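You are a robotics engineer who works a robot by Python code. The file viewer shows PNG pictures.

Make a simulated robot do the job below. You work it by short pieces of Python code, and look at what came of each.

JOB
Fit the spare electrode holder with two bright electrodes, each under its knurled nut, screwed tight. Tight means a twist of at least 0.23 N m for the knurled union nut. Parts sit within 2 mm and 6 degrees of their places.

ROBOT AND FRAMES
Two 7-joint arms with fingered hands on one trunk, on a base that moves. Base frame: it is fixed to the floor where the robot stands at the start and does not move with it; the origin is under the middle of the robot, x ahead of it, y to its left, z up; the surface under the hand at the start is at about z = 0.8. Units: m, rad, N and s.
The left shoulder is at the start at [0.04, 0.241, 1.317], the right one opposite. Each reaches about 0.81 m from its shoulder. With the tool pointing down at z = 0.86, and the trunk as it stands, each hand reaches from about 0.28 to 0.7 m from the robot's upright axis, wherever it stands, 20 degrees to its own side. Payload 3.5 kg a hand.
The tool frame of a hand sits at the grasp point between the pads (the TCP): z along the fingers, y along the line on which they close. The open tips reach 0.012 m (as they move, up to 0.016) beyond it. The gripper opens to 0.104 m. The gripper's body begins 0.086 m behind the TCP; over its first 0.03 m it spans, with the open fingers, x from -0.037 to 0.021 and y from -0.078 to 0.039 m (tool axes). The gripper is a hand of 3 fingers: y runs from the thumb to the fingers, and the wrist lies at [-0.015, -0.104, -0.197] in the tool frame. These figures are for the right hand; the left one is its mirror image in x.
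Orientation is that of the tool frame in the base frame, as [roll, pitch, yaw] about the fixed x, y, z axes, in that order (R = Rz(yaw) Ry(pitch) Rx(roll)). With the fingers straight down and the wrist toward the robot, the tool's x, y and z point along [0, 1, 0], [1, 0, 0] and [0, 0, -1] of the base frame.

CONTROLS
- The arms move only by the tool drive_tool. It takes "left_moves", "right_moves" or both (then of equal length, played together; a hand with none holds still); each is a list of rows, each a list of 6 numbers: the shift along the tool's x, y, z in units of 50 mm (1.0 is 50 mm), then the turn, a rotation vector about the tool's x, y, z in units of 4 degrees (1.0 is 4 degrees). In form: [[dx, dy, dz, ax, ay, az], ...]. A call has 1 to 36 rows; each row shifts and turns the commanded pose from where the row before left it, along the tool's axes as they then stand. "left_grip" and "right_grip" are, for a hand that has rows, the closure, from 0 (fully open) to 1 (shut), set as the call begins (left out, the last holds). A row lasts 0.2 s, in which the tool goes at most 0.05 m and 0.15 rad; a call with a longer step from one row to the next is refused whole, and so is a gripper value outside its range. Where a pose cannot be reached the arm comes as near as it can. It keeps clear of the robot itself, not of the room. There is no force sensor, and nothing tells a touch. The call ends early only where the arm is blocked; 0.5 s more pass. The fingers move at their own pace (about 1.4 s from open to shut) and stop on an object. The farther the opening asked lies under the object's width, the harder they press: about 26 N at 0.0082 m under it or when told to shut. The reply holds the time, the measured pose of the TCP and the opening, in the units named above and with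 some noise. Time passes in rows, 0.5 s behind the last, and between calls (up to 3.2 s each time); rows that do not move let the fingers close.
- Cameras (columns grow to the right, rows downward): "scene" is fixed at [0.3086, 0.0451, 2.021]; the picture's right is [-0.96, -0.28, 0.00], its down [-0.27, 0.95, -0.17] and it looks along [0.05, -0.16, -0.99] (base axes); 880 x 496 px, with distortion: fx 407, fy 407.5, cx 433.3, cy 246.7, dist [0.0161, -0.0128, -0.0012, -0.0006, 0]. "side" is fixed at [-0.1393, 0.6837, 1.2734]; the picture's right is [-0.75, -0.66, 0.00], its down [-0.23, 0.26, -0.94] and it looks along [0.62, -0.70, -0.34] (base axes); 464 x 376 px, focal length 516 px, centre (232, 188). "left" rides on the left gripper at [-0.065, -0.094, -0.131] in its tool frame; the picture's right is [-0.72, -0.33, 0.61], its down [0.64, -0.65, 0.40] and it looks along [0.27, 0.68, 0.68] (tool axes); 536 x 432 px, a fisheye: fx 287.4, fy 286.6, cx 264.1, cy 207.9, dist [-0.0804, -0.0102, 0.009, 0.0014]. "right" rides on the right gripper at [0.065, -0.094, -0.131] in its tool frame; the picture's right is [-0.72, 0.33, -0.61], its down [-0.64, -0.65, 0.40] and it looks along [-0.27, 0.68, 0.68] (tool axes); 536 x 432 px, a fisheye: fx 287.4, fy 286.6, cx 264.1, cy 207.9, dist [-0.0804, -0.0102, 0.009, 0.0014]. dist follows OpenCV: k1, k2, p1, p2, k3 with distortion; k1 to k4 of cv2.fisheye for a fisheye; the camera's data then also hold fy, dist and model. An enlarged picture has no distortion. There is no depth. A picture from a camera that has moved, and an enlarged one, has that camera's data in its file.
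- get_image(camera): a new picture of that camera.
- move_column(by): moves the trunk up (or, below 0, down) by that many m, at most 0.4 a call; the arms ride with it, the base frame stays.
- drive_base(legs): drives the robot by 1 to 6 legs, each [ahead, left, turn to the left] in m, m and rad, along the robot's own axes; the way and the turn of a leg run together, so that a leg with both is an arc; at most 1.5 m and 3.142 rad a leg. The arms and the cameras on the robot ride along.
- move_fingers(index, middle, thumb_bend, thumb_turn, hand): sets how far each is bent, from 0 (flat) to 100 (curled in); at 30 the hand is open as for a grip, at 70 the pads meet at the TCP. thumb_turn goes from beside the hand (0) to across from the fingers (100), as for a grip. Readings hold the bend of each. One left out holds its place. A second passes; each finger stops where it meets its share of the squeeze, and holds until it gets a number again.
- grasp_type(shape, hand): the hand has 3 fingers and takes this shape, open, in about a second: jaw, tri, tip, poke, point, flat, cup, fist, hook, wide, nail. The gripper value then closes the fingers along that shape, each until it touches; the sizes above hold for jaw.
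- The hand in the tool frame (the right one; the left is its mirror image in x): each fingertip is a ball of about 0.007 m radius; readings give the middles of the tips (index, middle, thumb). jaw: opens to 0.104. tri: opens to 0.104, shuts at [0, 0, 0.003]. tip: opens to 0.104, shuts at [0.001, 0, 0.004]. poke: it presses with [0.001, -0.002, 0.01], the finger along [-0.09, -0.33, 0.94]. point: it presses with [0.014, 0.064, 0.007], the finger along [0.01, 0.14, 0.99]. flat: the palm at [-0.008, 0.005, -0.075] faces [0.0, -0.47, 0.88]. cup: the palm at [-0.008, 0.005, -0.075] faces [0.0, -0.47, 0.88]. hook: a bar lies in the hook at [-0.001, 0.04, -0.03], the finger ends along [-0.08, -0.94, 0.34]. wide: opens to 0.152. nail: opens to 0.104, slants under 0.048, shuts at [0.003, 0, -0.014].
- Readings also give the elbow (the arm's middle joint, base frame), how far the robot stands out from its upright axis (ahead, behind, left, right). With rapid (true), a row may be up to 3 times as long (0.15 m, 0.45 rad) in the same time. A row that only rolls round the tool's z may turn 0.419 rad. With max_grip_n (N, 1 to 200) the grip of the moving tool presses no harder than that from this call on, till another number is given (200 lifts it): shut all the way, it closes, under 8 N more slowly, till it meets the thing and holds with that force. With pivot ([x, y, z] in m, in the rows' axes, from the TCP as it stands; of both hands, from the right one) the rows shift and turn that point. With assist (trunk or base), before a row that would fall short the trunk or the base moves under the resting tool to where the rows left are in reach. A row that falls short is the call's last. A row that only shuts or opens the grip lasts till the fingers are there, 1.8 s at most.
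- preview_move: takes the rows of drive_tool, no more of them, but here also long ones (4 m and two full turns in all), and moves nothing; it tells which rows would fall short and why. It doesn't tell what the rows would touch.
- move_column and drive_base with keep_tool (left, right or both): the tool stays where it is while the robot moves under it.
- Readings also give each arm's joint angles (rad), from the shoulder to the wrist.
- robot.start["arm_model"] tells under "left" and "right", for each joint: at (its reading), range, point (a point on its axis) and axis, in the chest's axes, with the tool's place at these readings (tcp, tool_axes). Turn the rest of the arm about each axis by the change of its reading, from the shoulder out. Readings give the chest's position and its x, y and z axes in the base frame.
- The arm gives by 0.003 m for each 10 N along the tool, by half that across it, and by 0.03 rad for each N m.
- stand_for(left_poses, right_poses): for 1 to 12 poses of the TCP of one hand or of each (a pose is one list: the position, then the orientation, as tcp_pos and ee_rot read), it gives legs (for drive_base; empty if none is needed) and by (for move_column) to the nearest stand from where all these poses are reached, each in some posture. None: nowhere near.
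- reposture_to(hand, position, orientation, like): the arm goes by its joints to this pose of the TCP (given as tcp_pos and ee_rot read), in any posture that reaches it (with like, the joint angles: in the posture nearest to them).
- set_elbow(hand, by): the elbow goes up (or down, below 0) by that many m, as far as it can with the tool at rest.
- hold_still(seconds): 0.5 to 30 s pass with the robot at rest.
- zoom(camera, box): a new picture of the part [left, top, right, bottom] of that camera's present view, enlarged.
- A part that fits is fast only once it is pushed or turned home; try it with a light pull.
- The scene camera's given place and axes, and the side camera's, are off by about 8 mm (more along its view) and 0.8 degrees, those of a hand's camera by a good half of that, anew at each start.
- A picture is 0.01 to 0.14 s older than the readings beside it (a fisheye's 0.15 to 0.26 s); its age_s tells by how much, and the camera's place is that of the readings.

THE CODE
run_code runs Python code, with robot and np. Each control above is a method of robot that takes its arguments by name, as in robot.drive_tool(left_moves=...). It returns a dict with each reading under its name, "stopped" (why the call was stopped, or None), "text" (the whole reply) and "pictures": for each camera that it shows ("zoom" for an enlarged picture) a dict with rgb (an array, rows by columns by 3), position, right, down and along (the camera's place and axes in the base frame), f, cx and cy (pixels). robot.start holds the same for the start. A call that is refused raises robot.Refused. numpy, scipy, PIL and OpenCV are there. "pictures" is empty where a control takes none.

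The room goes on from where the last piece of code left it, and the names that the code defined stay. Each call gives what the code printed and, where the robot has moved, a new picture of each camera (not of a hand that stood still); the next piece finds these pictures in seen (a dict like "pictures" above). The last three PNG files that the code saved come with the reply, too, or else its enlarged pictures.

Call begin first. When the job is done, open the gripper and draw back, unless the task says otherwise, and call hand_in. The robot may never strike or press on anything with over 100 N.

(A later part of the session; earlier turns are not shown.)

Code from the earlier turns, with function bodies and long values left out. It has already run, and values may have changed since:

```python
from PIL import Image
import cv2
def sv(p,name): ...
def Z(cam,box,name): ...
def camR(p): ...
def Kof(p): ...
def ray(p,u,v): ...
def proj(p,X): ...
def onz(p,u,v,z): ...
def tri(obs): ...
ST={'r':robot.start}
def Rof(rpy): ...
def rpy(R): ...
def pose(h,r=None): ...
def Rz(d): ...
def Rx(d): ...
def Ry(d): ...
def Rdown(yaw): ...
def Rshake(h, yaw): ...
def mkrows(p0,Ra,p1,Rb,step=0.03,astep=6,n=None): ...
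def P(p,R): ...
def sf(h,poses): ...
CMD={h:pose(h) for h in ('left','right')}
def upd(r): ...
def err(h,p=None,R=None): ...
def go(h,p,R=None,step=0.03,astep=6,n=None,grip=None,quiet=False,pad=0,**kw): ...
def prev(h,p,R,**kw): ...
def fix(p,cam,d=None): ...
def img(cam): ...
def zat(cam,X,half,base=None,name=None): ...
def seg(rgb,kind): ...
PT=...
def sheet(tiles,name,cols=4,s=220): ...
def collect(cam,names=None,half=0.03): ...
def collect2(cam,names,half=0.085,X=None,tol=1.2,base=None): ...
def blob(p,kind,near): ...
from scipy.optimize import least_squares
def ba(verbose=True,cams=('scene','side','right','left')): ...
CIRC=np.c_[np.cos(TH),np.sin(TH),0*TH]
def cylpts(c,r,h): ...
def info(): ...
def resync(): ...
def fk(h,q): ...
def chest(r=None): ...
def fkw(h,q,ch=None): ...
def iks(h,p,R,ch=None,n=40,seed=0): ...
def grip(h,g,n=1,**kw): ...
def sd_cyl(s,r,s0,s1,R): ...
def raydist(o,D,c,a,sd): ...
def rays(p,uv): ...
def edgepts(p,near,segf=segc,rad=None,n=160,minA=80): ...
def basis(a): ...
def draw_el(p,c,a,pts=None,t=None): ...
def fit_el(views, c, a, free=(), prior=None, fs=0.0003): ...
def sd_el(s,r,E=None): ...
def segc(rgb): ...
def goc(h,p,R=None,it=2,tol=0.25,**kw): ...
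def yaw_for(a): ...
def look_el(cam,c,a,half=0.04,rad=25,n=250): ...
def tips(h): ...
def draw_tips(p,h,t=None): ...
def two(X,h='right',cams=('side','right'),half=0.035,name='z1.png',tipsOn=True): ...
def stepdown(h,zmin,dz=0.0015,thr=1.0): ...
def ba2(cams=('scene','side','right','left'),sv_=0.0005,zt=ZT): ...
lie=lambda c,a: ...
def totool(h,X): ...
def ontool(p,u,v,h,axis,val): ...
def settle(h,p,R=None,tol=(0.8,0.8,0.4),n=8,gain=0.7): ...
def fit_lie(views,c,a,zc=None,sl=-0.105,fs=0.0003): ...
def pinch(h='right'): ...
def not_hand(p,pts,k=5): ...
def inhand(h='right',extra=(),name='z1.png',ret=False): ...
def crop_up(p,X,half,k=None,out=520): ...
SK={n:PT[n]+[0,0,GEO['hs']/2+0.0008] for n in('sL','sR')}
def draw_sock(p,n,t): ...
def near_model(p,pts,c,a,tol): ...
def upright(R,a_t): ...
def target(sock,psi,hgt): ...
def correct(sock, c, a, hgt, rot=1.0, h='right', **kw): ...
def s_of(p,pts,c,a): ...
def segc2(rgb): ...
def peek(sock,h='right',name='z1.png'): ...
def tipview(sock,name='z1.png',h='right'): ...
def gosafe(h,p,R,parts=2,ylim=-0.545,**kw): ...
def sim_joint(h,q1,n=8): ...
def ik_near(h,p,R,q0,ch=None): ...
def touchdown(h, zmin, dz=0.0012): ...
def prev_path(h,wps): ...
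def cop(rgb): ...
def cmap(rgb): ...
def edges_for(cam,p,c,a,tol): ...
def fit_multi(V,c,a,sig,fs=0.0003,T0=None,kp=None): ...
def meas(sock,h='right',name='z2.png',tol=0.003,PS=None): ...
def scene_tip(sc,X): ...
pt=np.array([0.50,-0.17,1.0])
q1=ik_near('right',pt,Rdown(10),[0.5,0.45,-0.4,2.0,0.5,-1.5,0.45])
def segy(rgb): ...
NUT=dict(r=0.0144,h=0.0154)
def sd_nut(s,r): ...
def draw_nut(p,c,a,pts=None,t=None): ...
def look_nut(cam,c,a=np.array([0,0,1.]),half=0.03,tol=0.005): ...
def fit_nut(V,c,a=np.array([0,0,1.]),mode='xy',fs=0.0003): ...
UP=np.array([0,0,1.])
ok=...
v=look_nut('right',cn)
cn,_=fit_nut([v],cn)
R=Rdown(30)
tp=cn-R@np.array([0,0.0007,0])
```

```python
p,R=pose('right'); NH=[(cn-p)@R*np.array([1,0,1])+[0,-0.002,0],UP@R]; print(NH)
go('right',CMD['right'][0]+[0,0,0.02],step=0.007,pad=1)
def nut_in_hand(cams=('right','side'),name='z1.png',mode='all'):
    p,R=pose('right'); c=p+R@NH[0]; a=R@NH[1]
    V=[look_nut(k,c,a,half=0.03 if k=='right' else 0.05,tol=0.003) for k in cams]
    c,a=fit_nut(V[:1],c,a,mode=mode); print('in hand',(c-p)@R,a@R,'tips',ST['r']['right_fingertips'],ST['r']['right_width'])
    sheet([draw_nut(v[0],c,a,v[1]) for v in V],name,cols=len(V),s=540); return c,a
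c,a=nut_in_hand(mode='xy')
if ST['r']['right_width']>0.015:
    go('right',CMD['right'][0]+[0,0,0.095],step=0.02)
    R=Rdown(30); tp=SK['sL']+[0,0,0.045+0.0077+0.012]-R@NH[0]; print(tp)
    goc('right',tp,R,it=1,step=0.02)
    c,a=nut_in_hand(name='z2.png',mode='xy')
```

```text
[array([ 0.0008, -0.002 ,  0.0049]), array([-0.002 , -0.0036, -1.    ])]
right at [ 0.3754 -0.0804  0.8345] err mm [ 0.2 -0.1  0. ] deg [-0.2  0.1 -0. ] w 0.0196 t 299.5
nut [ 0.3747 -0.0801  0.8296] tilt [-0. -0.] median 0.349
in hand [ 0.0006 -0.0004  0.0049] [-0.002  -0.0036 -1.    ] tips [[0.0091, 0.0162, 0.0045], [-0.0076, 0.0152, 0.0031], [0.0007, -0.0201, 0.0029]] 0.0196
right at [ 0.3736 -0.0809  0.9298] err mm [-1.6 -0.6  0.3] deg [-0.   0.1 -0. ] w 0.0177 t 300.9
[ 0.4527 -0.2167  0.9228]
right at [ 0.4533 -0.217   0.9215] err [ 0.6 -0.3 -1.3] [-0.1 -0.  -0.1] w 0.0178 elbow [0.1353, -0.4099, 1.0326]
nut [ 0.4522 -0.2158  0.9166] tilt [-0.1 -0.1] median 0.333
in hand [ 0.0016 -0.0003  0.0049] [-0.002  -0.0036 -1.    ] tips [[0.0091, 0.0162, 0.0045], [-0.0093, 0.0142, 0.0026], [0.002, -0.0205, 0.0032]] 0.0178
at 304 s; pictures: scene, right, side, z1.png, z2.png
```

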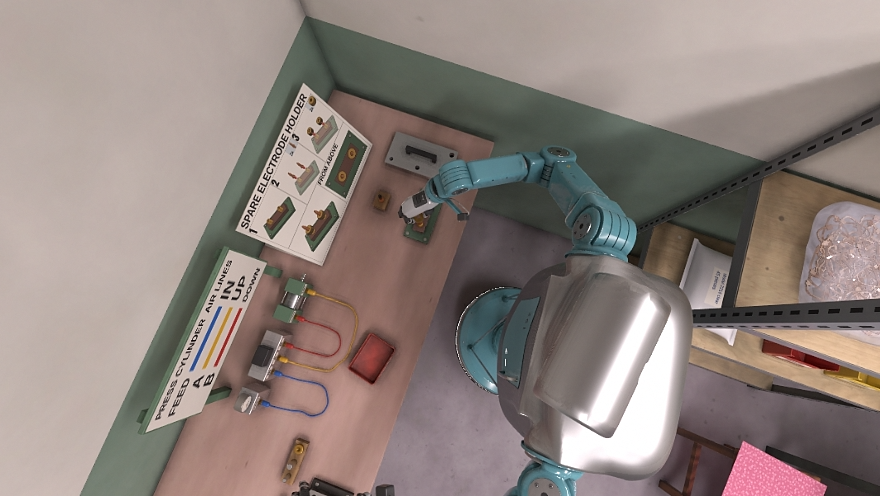

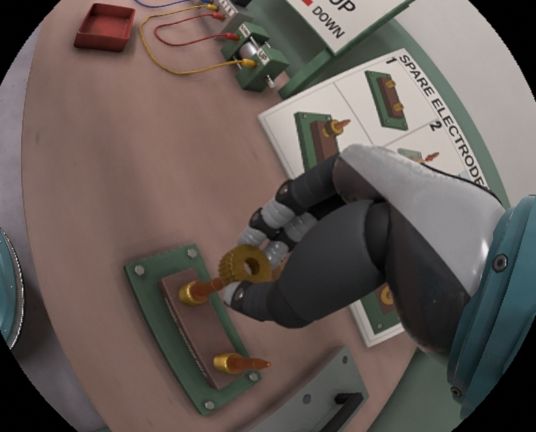

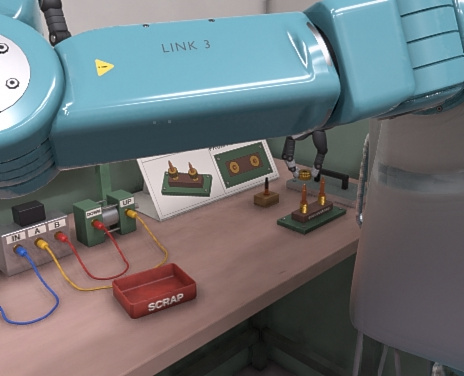

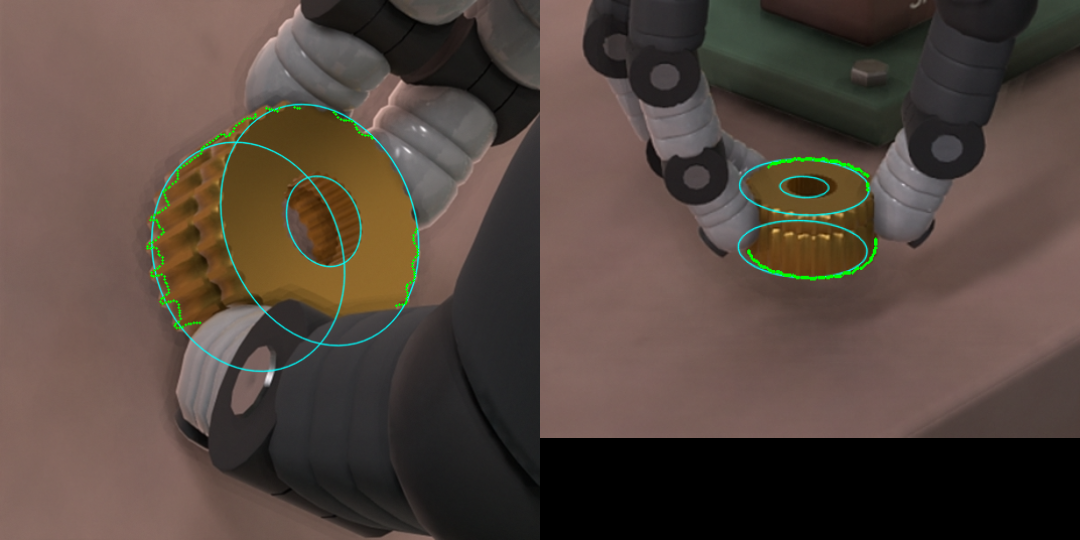

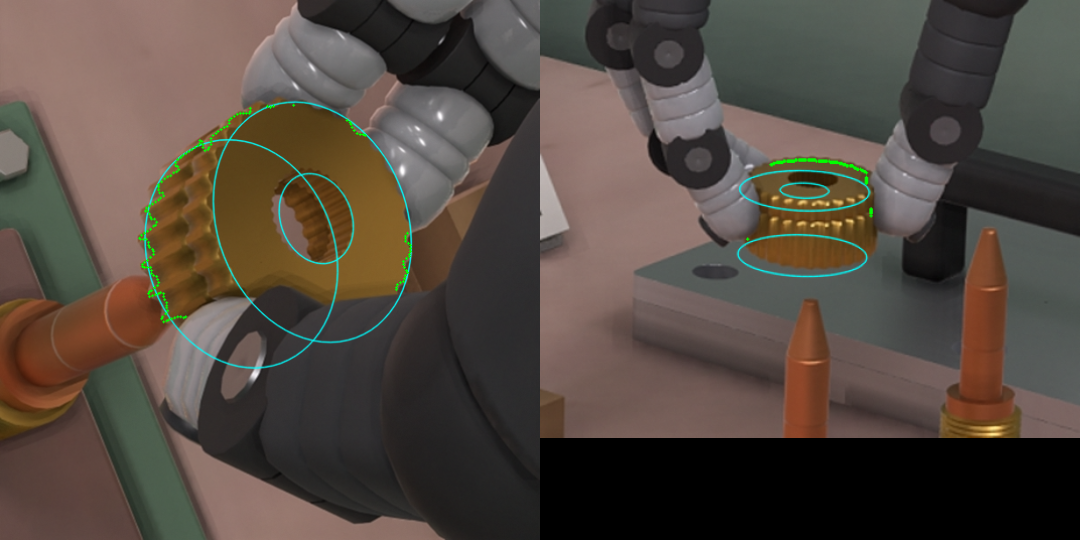

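```python
def sock_in_cam(cam,sock,half=0.035):
    # where this camera puts the seated electrode and socket (x,y shift), heights taken as known
    p=fix(zat(cam,SK[sock]+[0,0,0.008],half),cam); c=SK[sock].copy()
    e=edgepts(p,proj(p,[c+[0,0,s] for s in np.linspace(0,0.044,9)]),segf=lambda rgb:(cmap(rgb)>0.24)&~segy(rgb),rad=25,n=300,minA=200); e=not_hand(p,e,3)
    s=s_of(p,e,c,UP); e=e[(s>0.008)&(s<0.03)]; e=near_model(p,e,c,UP,0.004)
    def sd_so(s,r): return sd_cyl(s,r,-0.019,0,0.0096)
    e2=edgepts(p,proj(p,c-[0,0,0.01]),segf=segy,n=200); e2=not_hand(p,e2,3); e2=e2[(s_of(p,e2,c,UP)<-0.004)&(np.abs(raydist(*rays(p,e2),c,UP,sd_so))<0.004)]
    A,B=rays(p,e),rays(p,e2)
    f=lambda x:np.r_[raydist(*A,c+[x[0],x[1],0],UP,sd_el),raydist(*B,c+[x[0],x[1],0],UP,sd_so)]/0.0003
    x=least_squares(f,np.zeros(2),loss='soft_l1',x_scale=0.001).x; cc=c+[x[0],x[1],0]
    t=draw_el(p,cc,UP,np.r_[e,e2]); cv2.polylines(t,[np.int32(proj(p,cc-[0,0,0.019]+0.0096*CIRC)*8)],True,(255,0,255),1,cv2.LINE_AA,3)
    print(cam,sock,'shift mm',(x*1000).round(1)); return cc,t
cc,t=sock_in_cam('right','sL')
vs=look_nut('side',c+[-0.001,-0.001,0.002],half=0.05,tol=0.003); vc=look_nut('scene',c+[-0.001,-0.001,0.002],half=0.03,tol=0.003)
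cN,aN=fit_nut([vs,vc],c+[-0.001,-0.001,0.002],mode='xyz'); print('nut - axis mm',((cN-SK['sL'])*1000).round(1))
sheet([t,draw_nut(vs[0],cN,aN,vs[1])[:,44:420],draw_nut(vc[0],cN,aN,vc[1])[:,190:690]],'z1.png',cols=3,s=520)
```

```text
right sL shift mm [-1.8 -0.2]
nut [ 0.4516 -0.2175  0.9188] tilt [0. 0.] median 0.285
nut - axis mm [ 1.  -0.4 65.6]
at 304 s; pictures: z1.png
```

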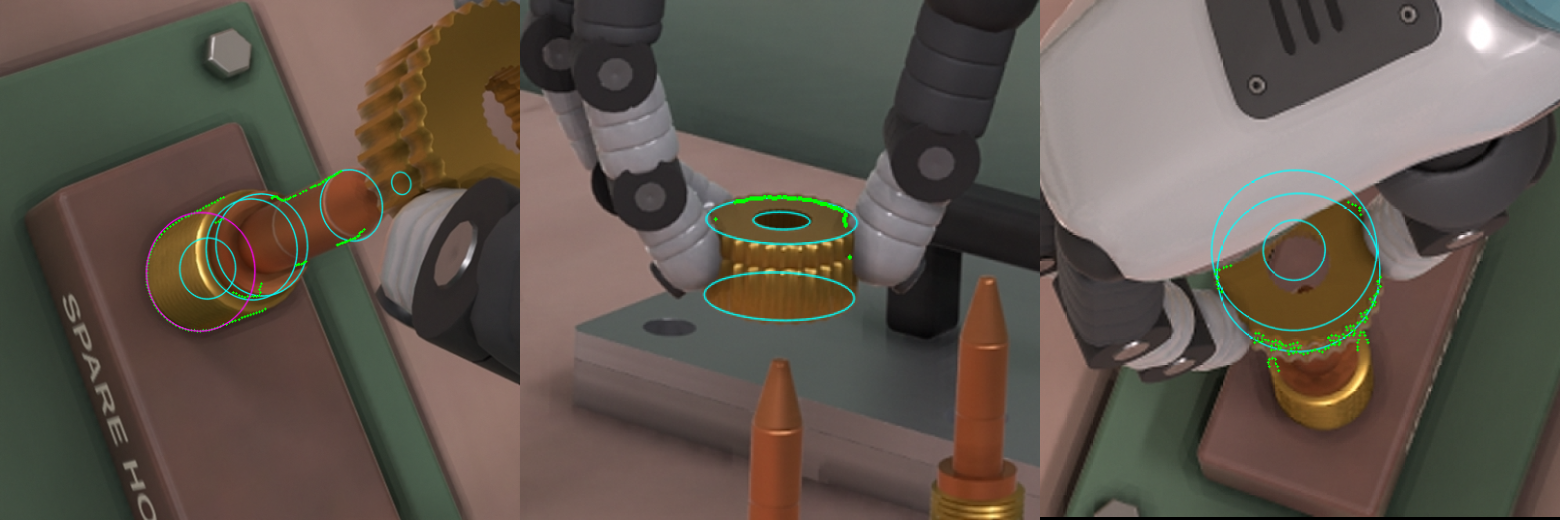

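```python
def nutview(sock,z,name='z1.png',cams=('right','side','scene')):
    X=SK[sock]+[0,0,z]; tl=[]
    for k in cams:
        p=fix(zat(k,X,{'right':0.034,'side':0.05,'scene':0.03}[k]),k); tl.append(p['rgb'][:,44:420] if k=='side' else p['rgb'][:,190:690] if k=='scene' else p['rgb'])
    sheet(tl,name,cols=len(tl),s=520); print(pose('right')[0],err('right')[0].round(1),ST['r']['right_fingertips'],ST['r']['right_width'])
go('right',CMD['right'][0]+[0,-0.0005,-0.034],step=0.005,pad=1); nutview('sL',0.03)
```

```text
right at [ 0.4532 -0.2172  0.8883] err mm [ 1.2  0.6 -0.7] deg [-0.1  0.  -0.1] w 0.0184 t 305.4
[ 0.4532 -0.2172  0.8883] [ 1.2  0.6 -0.7] [[0.0099, 0.0151, 0.004], [-0.0093, 0.0142, 0.0026], [-0.0013, -0.0199, 0.0028]] 0.0184
at 305 s; pictures: scene, right, side, z1.png
```

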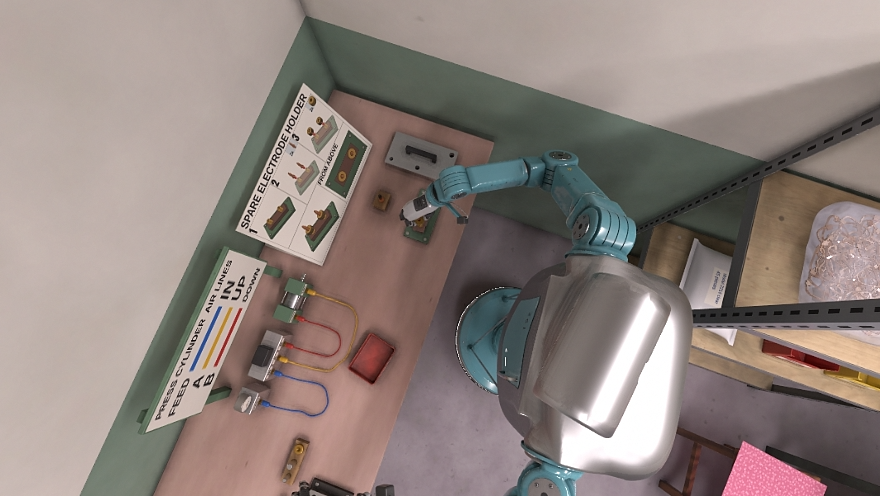

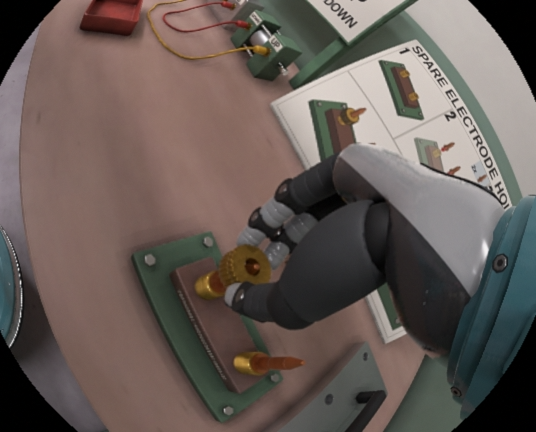

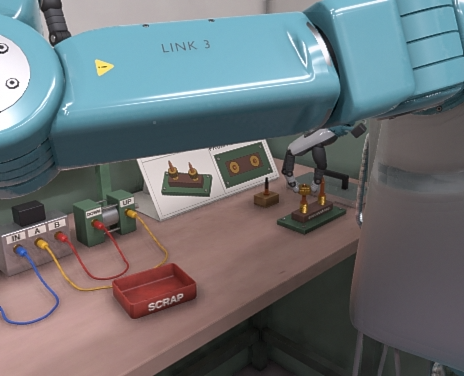

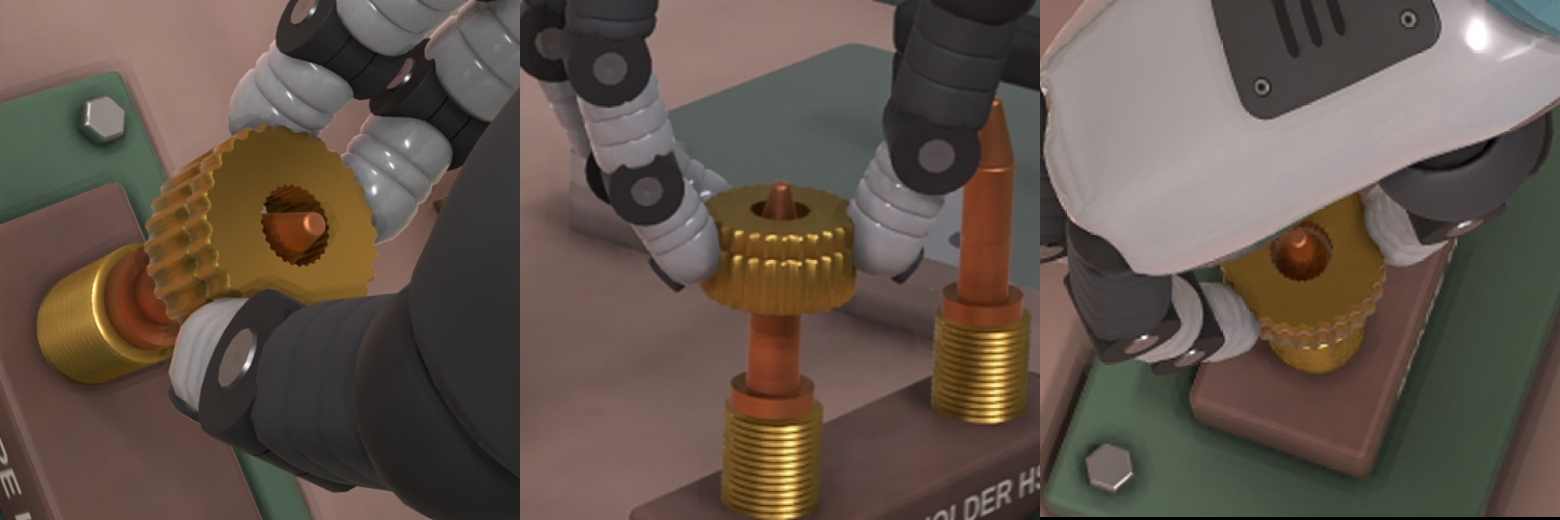

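```python
go('right',CMD['right'][0]+[0,0,-0.011],step=0.003,pad=1); nutview('sL',0.022,'z1.png')
if abs(err('right')[0][2])<2:
    go('right',CMD['right'][0]+[0,0,-0.011],step=0.003,pad=1); nutview('sL',0.015,'z2.png')
```

```text
right at [ 0.4538 -0.2159  0.8783] err mm [1.8 1.9 0.3] deg [-0.   0.1 -0.1] w 0.0181 t 306.5
[ 0.4538 -0.2159  0.8783] [1.8 1.9 0.3] [[0.008, 0.0161, 0.0043], [-0.0087, 0.0143, 0.0034], [0.0012, -0.0205, 0.0035]] 0.0181
right at [ 0.4521 -0.2172  0.8662] err mm [ 0.1  0.6 -0.8] deg [-0.   0.1 -0.1] w 0.0181 t 307.6
[ 0.4521 -0.2172  0.8662] [ 0.1  0.6 -0.8] [[0.0094, 0.0159, 0.0035], [-0.0087, 0.0143, 0.0034], [-0.0001, -0.02, 0.0035]] 0.0181
at 308 s; pictures: scene, right, side, z1.png, z2.png
```

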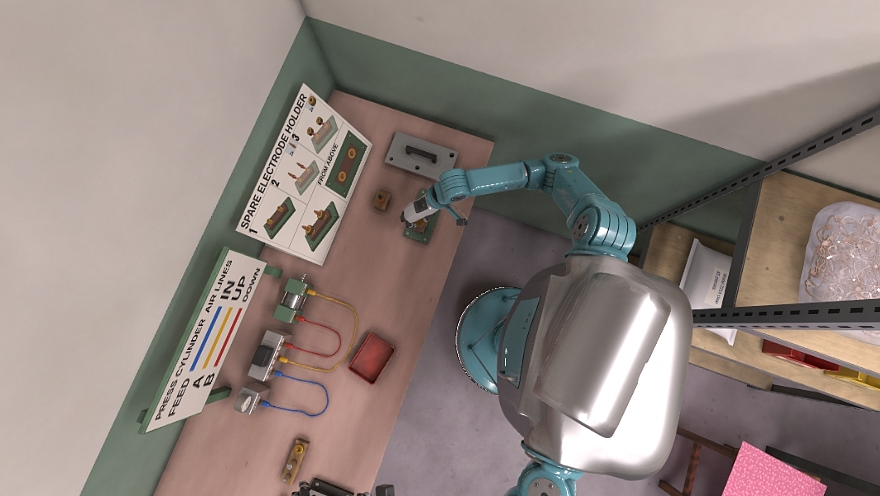

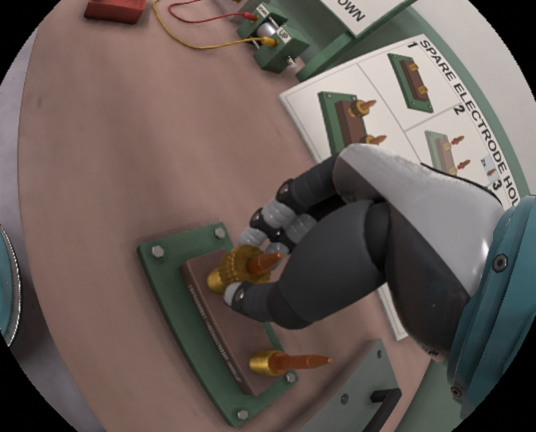

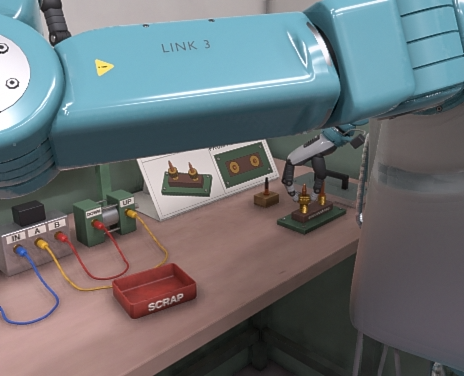

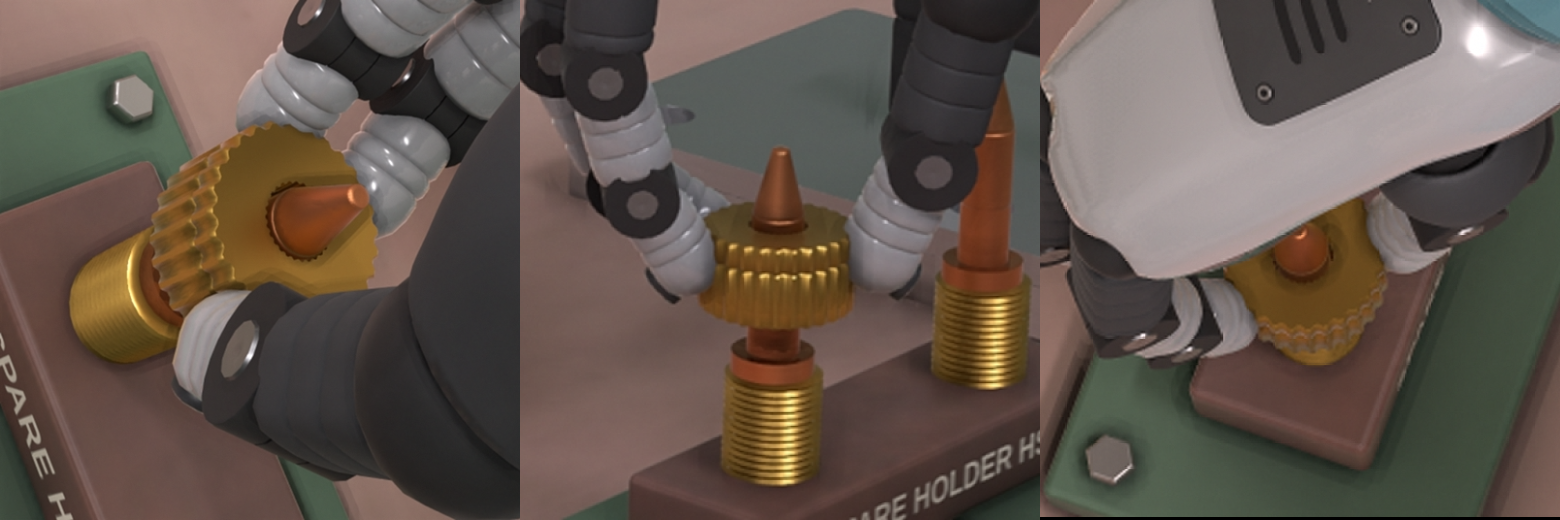

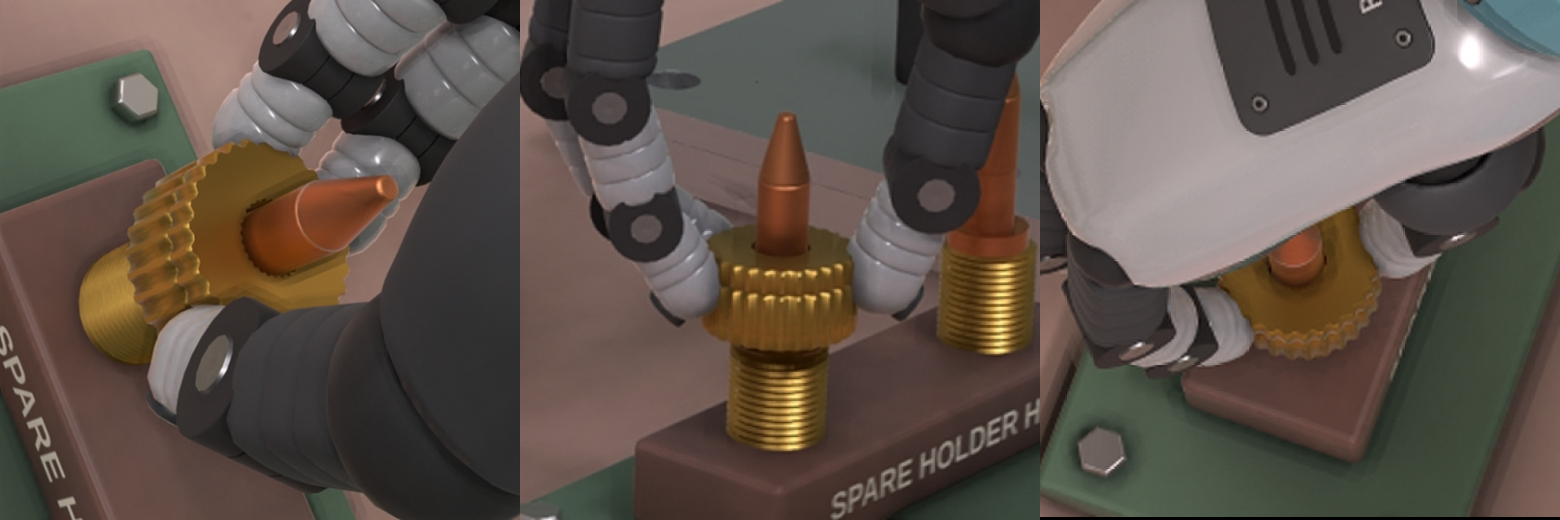

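```python
NZ={'sL':0.010,'sR':0.010}
def nut_z(sock,name=None):
    p=fix(zat('side',SK[sock]+[0,0,0.008],0.05),'side'); z=NZ[sock]
    e0=edgepts(p,proj(p,SK[sock]+[0,0,z]+0.012*CIRC[::6]),segf=segy,rad=30,n=1500)
    for tol in (0.003,0.001):
        c=SK[sock]+[0,0,z]; e=e0[np.abs(raydist(*rays(p,e0),c,UP,sd_nut))<tol]
        u=(e[:,0]-proj(p,c)[0])*np.linalg.norm(c-p['position'])/p['f']; top=e[:,1]<proj(p,c)[1]
        e=e[(top&(np.abs(u)>0.0062)&(np.abs(u)<0.0115))]
        if len(e)<6: print('few points',len(e)); break
        o,D=rays(p,e); z=least_squares(lambda x:raydist(o,D,SK[sock]+[0,0,x[0]],UP,sd_nut)/0.0002,[z],loss='cauchy',x_scale=0.001).x[0]
    NZ[sock]=z; ST['nz_img']=crop_up(dict(p,rgb=draw_nut(p,SK[sock]+[0,0,z],UP,e)),SK[sock]+[0,0,0.004],0.026,out=400)['rgb']; ST['nz_raw']=p
    if name: Image.fromarray(ST['nz_img']).save(name)
    return round(z*1000,2)
tl=[]; print(nut_z('sL')); tl.append(ST['nz_img'])
for i in range(6):
    z0=NZ['sL']; go('right',CMD['right'][0]-[0,0,0.0015],quiet=True,pad=1); z=nut_z('sL'); tl.append(ST['nz_img'])
    print(pose('right')[0],err('right')[0].round(1),'nut',z,ST['r']['right_fingertips'])
    if i>=1 and z0-NZ['sL']<0.0003 and err('right')[0][2]>0.5: break
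sheet(tl,'z1.png',cols=4,s=400)
```

```text
8.98
[ 0.453  -0.2164  0.8655] [1.  1.4 0. ] nut 7.87 [[0.0094, 0.0159, 0.0035], [-0.0087, 0.0143, 0.0034], [-0.0001, -0.02, 0.0035]]
[ 0.4525 -0.2181  0.8644] [ 0.5 -0.3  0.4] nut 6.29 [[0.0094, 0.0159, 0.0035], [-0.0087, 0.0143, 0.0034], [-0.0001, -0.02, 0.0035]]
[ 0.4526 -0.2181  0.864 ] [ 0.6 -0.3  1.5] nut 6.3 [[0.0088, 0.0149, 0.0036], [-0.0087, 0.0143, 0.0034], [-0.0001, -0.02, 0.0035]]
at 309 s; pictures: scene, right, side, z1.png
```

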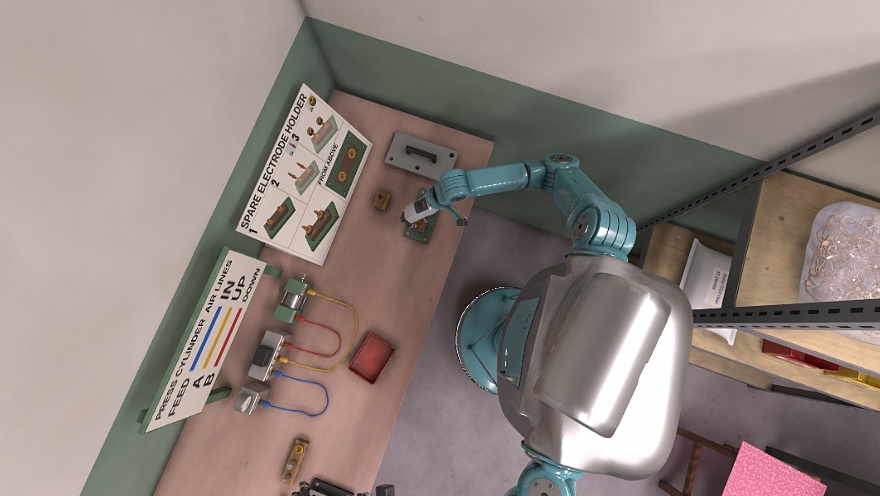

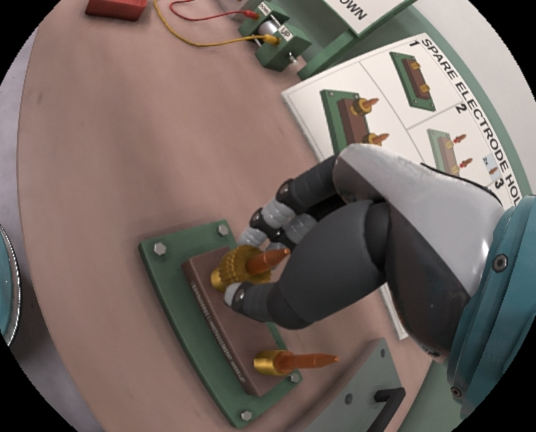

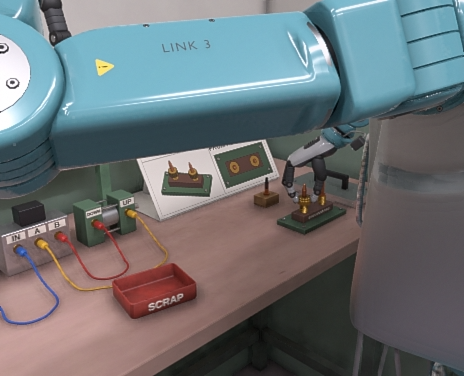

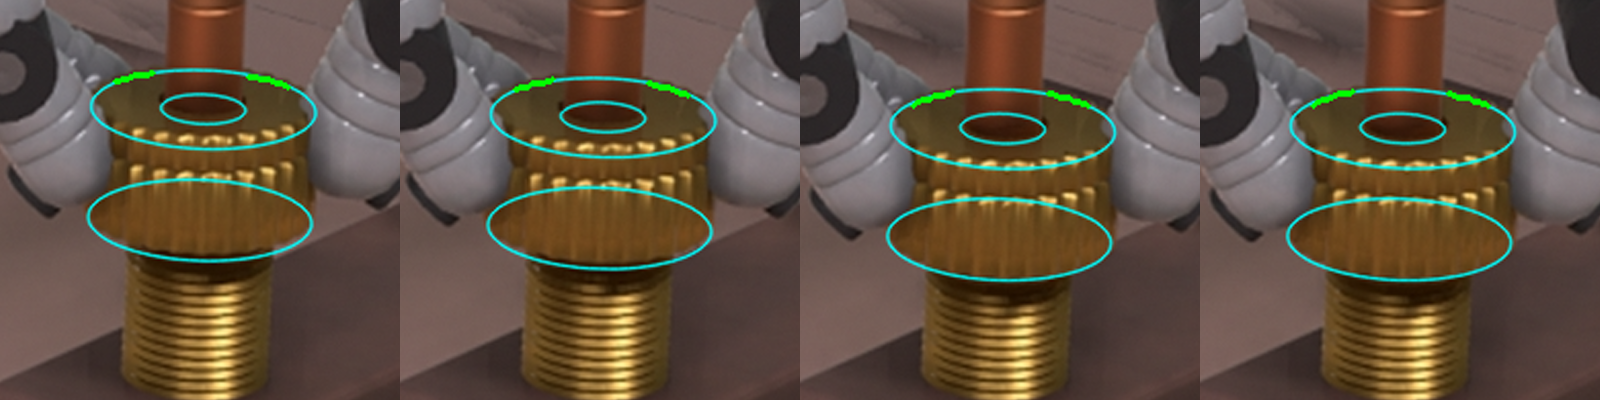

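```python
def yaw_of(R): return np.degrees(np.arctan2(R[1,1],R[0,1]))
def turn(ax,dyaw,dz=0,astep=6,pad=0,**kw):
    h='right'; p0,Ra=CMD[h]; n=int(np.ceil(abs(dyaw)/astep)); rows=[]; p,R=p0,Ra; A=np.array([ax[0],ax[1],0])
    for i in range(1,n+1):
        Q=Rz(dyaw*i/n); pn=A+Q@(p0-A)+[0,0,dz*i/n]; Rn=Q@Ra; rows+=mkrows(p,R,pn,Rn,n=1); p,R=pn,Rn
    r=upd(robot.drive_tool(right_moves=rows+[[0.]*6]*pad,**kw)); CMD[h]=(p,R); return r
def stat(sock,tag=''):
    e=err('right'); r=ST['r']
    print(tag,'yaw',round(yaw_of(pose('right')[1]),1),'tcp',pose('right')[0],'err',e[0].round(1),e[1].round(1),'nut',nut_z(sock),'w',r['right_width'],'tips',(np.array(r['right_fingertips'])*1000).round(1).tolist(),'ext',round(r['robot x, y, heading'][1]-r['stands out'][3],3))
pc,Rc=CMD['right']; AX=(pc+Rc@np.array([0.0005,-0.002,0]))[:2]; print(AX)
tl=[]
for i in range(3):
    turn(AX,-30,dz=-0.0001,pad=1); stat('sL'); tl.append(ST['nz_img'])
sheet(tl,'z1.png',cols=3,s=400); nutview('sL',0.012,'z2.png')
```

```text
[ 0.45   -0.2184]
 yaw 0.3 tcp [ 0.4521 -0.2182  0.8625] err [0.1 0.7 0.1] [ 0.3 -0.2  0.3] nut 6.09 w 0.0175 tips [[8.8, 14.9, 3.6], [-8.7, 14.3, 3.4], [-1.2, -19.8, 2.8]] ext -0.431
 yaw -30.0 tcp [ 0.4514 -0.2188  0.8627] err [-0.1  1.   0.4] [ 0.1 -0.1 -0. ] nut 5.98 w 0.0183 tips [[8.8, 14.9, 3.6], [-9.4, 13.9, 3.2], [0.1, -20.7, 2.7]] ext -0.363
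 yaw -60.0 tcp [ 0.4507 -0.2191  0.8627] err [0.1 1.3 0.5] [ 0.1 -0.1  0. ] nut 4.93 w 0.0176 tips [[8.8, 14.9, 3.6], [-8.8, 13.6, 3.8], [0.1, -20.7, 2.7]] ext -0.295
[ 0.4507 -0.2191  0.8627] [0.1 1.3 0.5] [[0.0088, 0.0149, 0.0036], [-0.0088, 0.0136, 0.0038], [0.0001, -0.0207, 0.0027]] 0.0176
at 314 s; pictures: scene, right, side, z1.png, z2.png
```

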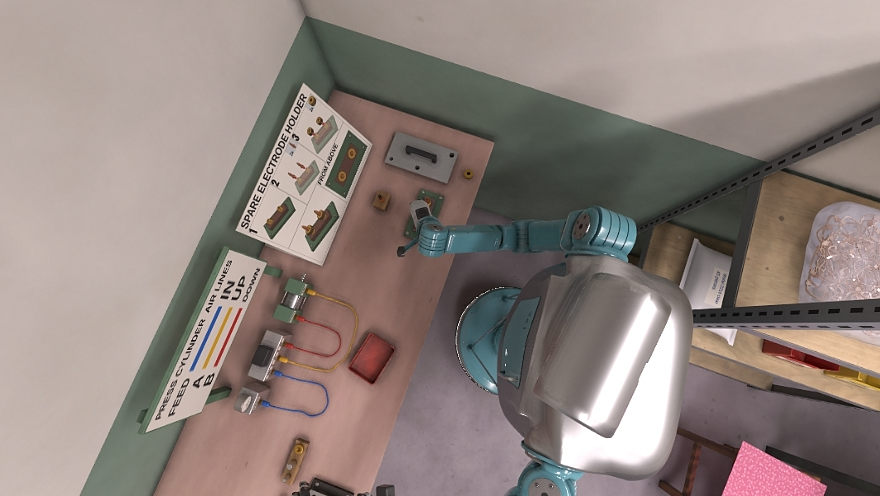

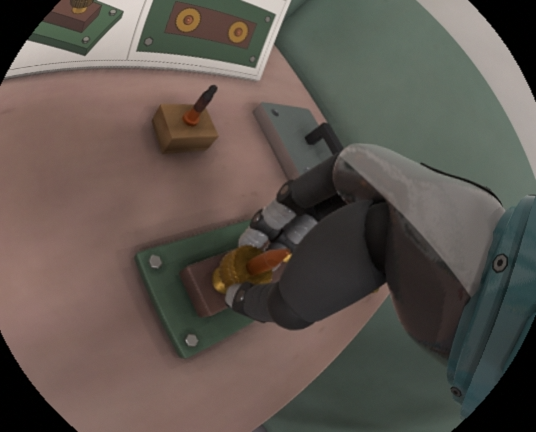

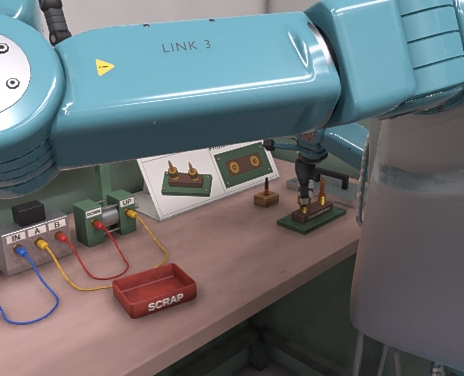

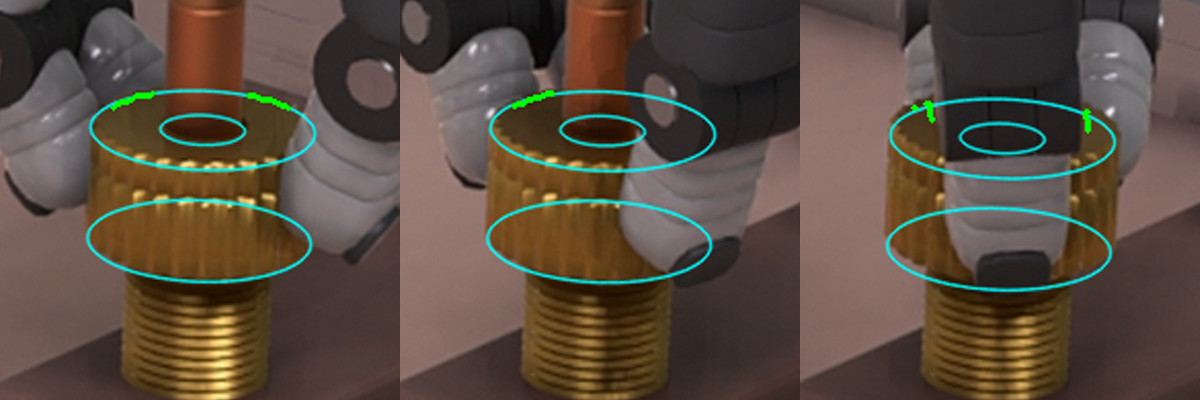

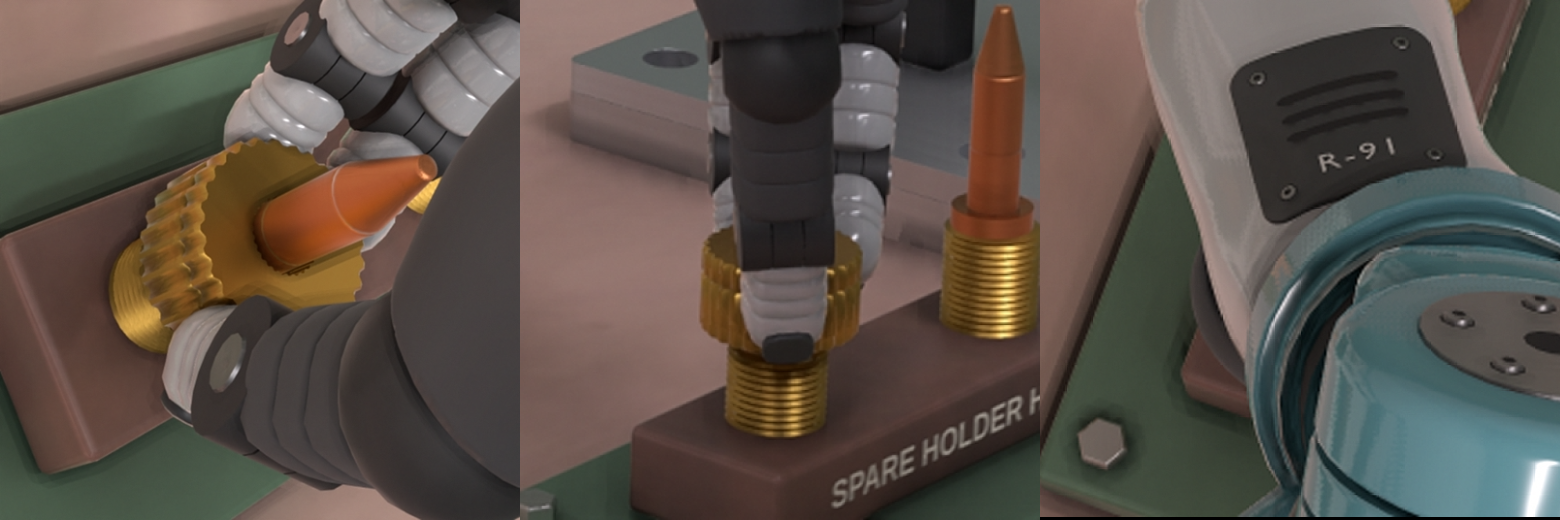

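```python
NZ['sL']=0.0058; Z0=0.8627-0.0060   # tool height less nut height
def rewind(sock,ya=50,op=0.6):
    r=upd(robot.drive_tool(right_moves=[[0.]*6],right_grip=op))
    y=yaw_of(CMD['right'][1]); turn(AX,ya-y,dz=(Z0+NZ[sock]+0.0003)-CMD['right'][0][2],astep=8,pad=1)
    return nut_z(sock)
def stroke(sock,yb=-55,F=12,dz=-0.0007,astep=6):
    r=upd(robot.drive_tool(right_moves=[[0.]*6],right_grip=1.0,max_grip_n=F)); w0=r['right_width']; t0=np.array(r['right_fingertips'])*1000
    y=yaw_of(CMD['right'][1]); r=turn(AX,yb-y,dz=dz,astep=astep); e=err('right')
    print('  grip w',w0,'->',r['right_width'],'tips',t0.round(1).tolist(),'->',(np.array(r['right_fingertips'])*1000).round(1).tolist(),'err',e[0].round(1),e[1].round(1))
tl=[]; TOT={'sL':90,'sR':0}
for i in range(2):
    z=rewind('sL'); tl.append(ST['nz_img']); r=ST['r']; print('turned',TOT['sL'],'nut',z,'tcp',pose('right')[0],'ext',round(r['robot x, y, heading'][1]-r['stands out'][3],3),'t',r['time_s'])
    stroke('sL'); TOT['sL']+=105
z=rewind('sL'); tl.append(ST['nz_img']); print('turned',TOT['sL'],'nut',z)
sheet(tl,'z1.png',cols=3,s=400); nutview('sL',0.012,'z2.png')
```

```text
turned 90 nut 5.9 tcp [ 0.4512 -0.2146  0.861 ] ext -0.488 t 318.3
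  grip w 0.0212 -> 0.02 tips [[8.8, 15.7, 4.5], [-7.7, 17.3, 3.6], [0.2, -19.4, 3.3]] -> [[10.5, 15.4, 4.0], [-9.2, 16.3, 2.7], [0.2, -19.4, 3.3]] err [-1.1  2.6  0.3] [ 0.2 -0.4  0.3]
turned 195 nut 5.55 tcp [ 0.4509 -0.2158  0.8641] ext -0.492 t 328.5
  grip w 0.0218 -> 0.0196 tips [[8.7, 14.9, 3.8], [-8.9, 16.1, 4.2], [-0.1, -21.6, 3.1]] -> [[8.9, 13.8, 3.4], [-9.1, 14.7, 4.2], [0.5, -20.5, 2.8]] err [0.7 2.6 1.4] [ 0.1 -0.5  0.1]
turned 300 nut 5.09
[ 0.4495 -0.2144  0.8635] [-2.2  2.8  1. ] [[0.0093, 0.028, 0.0037], [-0.008, 0.0277, 0.0036], [0.0005, -0.0287, 0.0022]] 0.0429
at 339 s; pictures: scene, right, side, z1.png, z2.png
```

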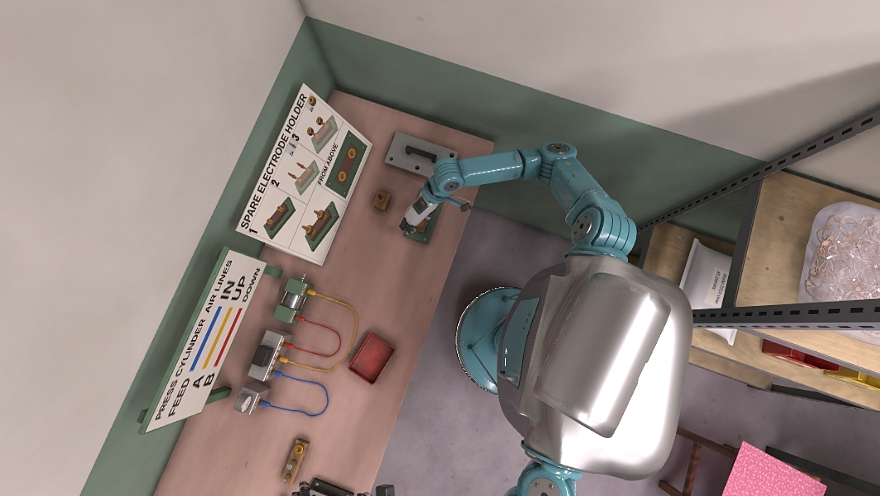

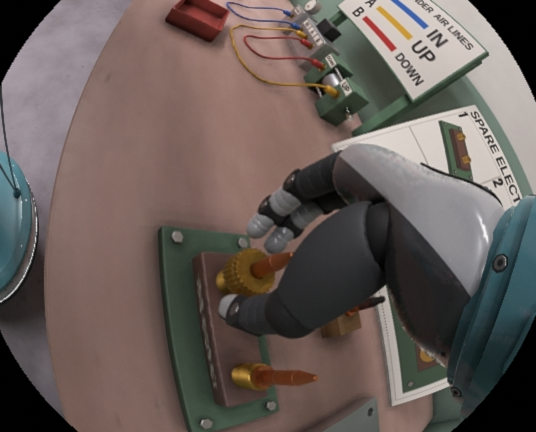

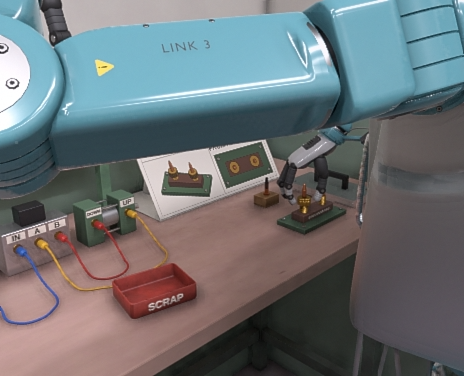

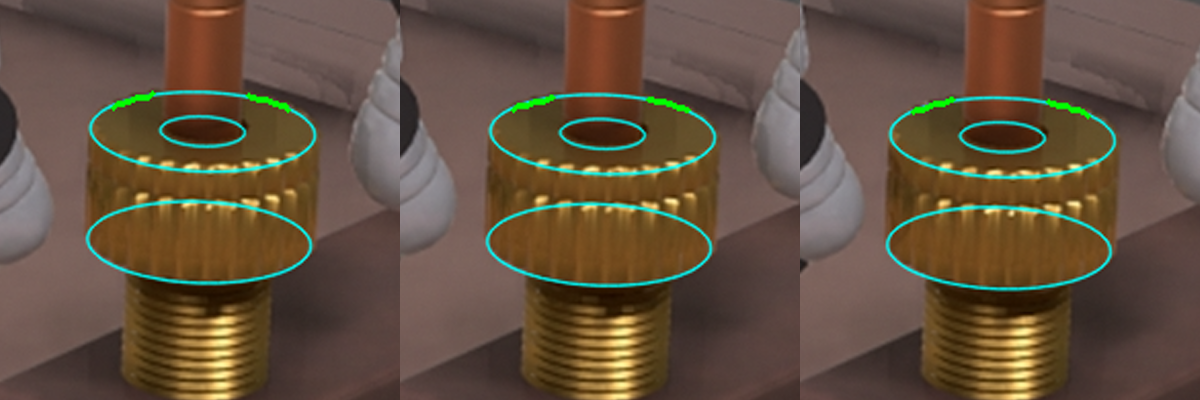

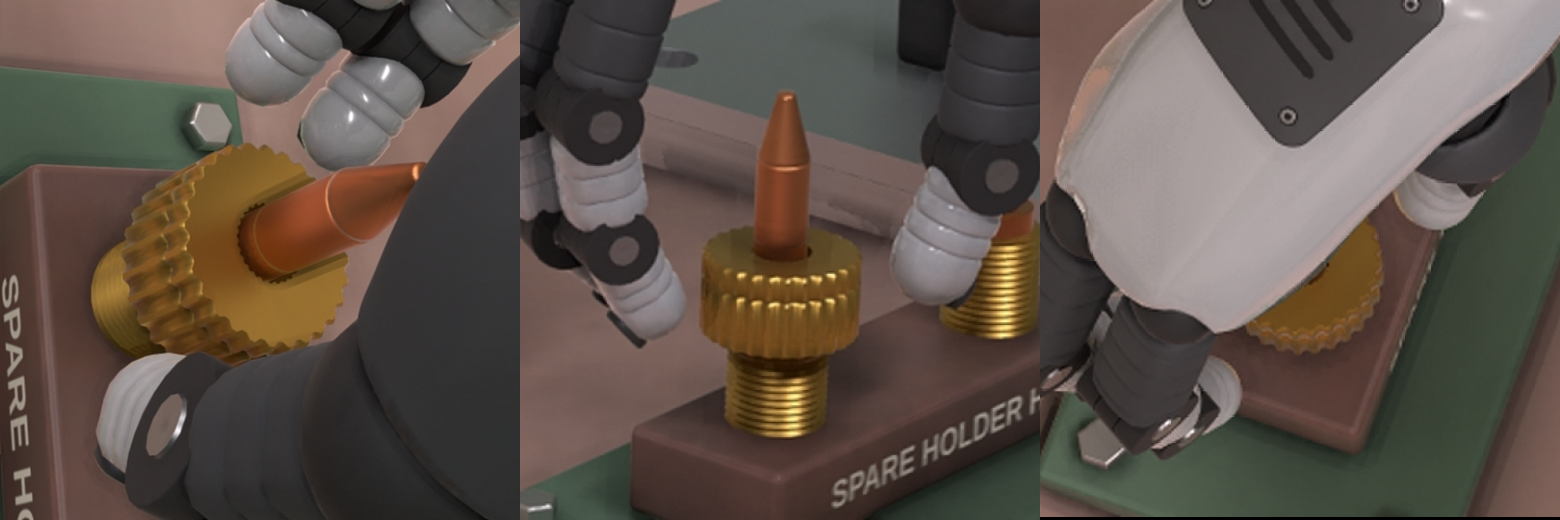

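```python
sh=np.array([0.0005,-0.0015,0]); go('right',CMD['right'][0]+sh,quiet=True); AX=AX+sh[:2]
def run_nut(sock,n,F=12,ya=50,yb=-55,stop=0.2):
    tl=[]
    for i in range(n):
        z0=NZ[sock]*1000; stroke(sock,yb,F); TOT[sock]+=ya-yb
        if ST['r']['stopped']: break
        z=rewind(sock,ya); tl.append(ST['nz_img']); r=ST['r']; ext=r['robot x, y, heading'][1]-r['stands out'][3]
        print('turned',TOT[sock],'nut',z,'d',round(z-z0,2),'tcp',pose('right')[0],'ext',round(ext,3),'t',r['time_s'])
        if z0-z<stop or ext<-0.54 or r['stopped']: break
    sheet(tl,'z1.png',cols=4,s=400)
run_nut('sL',6)
```

```text
grip w 0.0234 -> 0.0213 tips [[8.3, 18.4, 4.0], [-8.7, 18.0, 4.7], [0.1, -20.8, 3.1]] -> [[7.7, 16.5, 3.7], [-9.0, 15.7, 3.0], [0.1, -17.8, 3.1]] err [-1.7  5.4  0.2] [0.2 0.  0.4]
turned 405 nut 4.64 d -0.45 tcp [ 0.4476 -0.2161  0.8638] ext -0.498 t 349.3
  grip w 0.022 -> 0.0222 tips [[9.4, 15.8, 3.9], [-8.1, 19.3, 4.6], [0.5, -18.3, 2.8]] -> [[9.8, 16.4, 3.3], [-8.2, 17.0, 2.9], [0.3, -17.8, 1.9]] err [-1.7  4.9  1.7] [ 0.1 -0.3  0.4]
turned 510 nut 4.2 d -0.44 tcp [ 0.4476 -0.2156  0.863 ] ext -0.501 t 359.6
  grip w 0.0225 -> 0.0206 tips [[7.8, 15.7, 4.3], [-8.9, 18.8, 4.2], [1.3, -17.4, 3.2]] -> [[9.2, 17.0, 4.7], [-8.6, 18.4, 3.2], [1.5, -17.5, 2.9]] err [-1.8  6.3  2.6] [ 0.4 -0.7  0.3]
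turned 615 nut 3.76 d -0.44 tcp [ 0.4469 -0.2152  0.8636] ext -0.503 t 369.7
  grip w 0.0224 -> 0.017 tips [[9.1, 14.4, 4.5], [-8.9, 20.0, 3.8], [1.3, -18.1, 2.1]] -> [[11.6, 14.9, 5.8], [-8.8, 19.0, 4.5], [5.0, -14.8, 3.2]] err [-0.9  7.   3.6] [ 0.4 -0.5  1. ]
turned 720 nut 3.17 d -0.59 tcp [ 0.4447 -0.2143  0.8629] ext -0.507 t 380.4
  grip w 0.0194 -> 0.0133 tips [[9.2, 10.3, 3.4], [-9.1, 21.4, 3.8], [0.8, -16.0, 2.7]] -> [[12.6, 14.0, 4.5], [-8.8, 20.0, 4.1], [6.1, -13.7, 3.1]] err [-2.2  9.4  3. ] [ 0.2 -0.8  0.8]
turned 825 nut 2.63 d -0.54 tcp [ 0.4451 -0.2145  0.8631] ext -0.509 t 390.6
  grip w 0.0146 -> 0.0146 tips [[9.3, 8.7, 4.9], [-8.4, 22.0, 4.0], [0.1, -17.4, 2.8]] -> [[11.8, 12.1, 4.5], [-8.6, 22.8, 4.2], [4.0, -10.8, 2.4]] err [-1.  11.5  4.8] [ 0.4 -0.8  1.4]
turned 930 nut 2.09 d -0.54 tcp [ 0.4426 -0.2121  0.8641] ext -0.511 t 401.2
at 401 s; pictures: scene, right, side, z1.png
```

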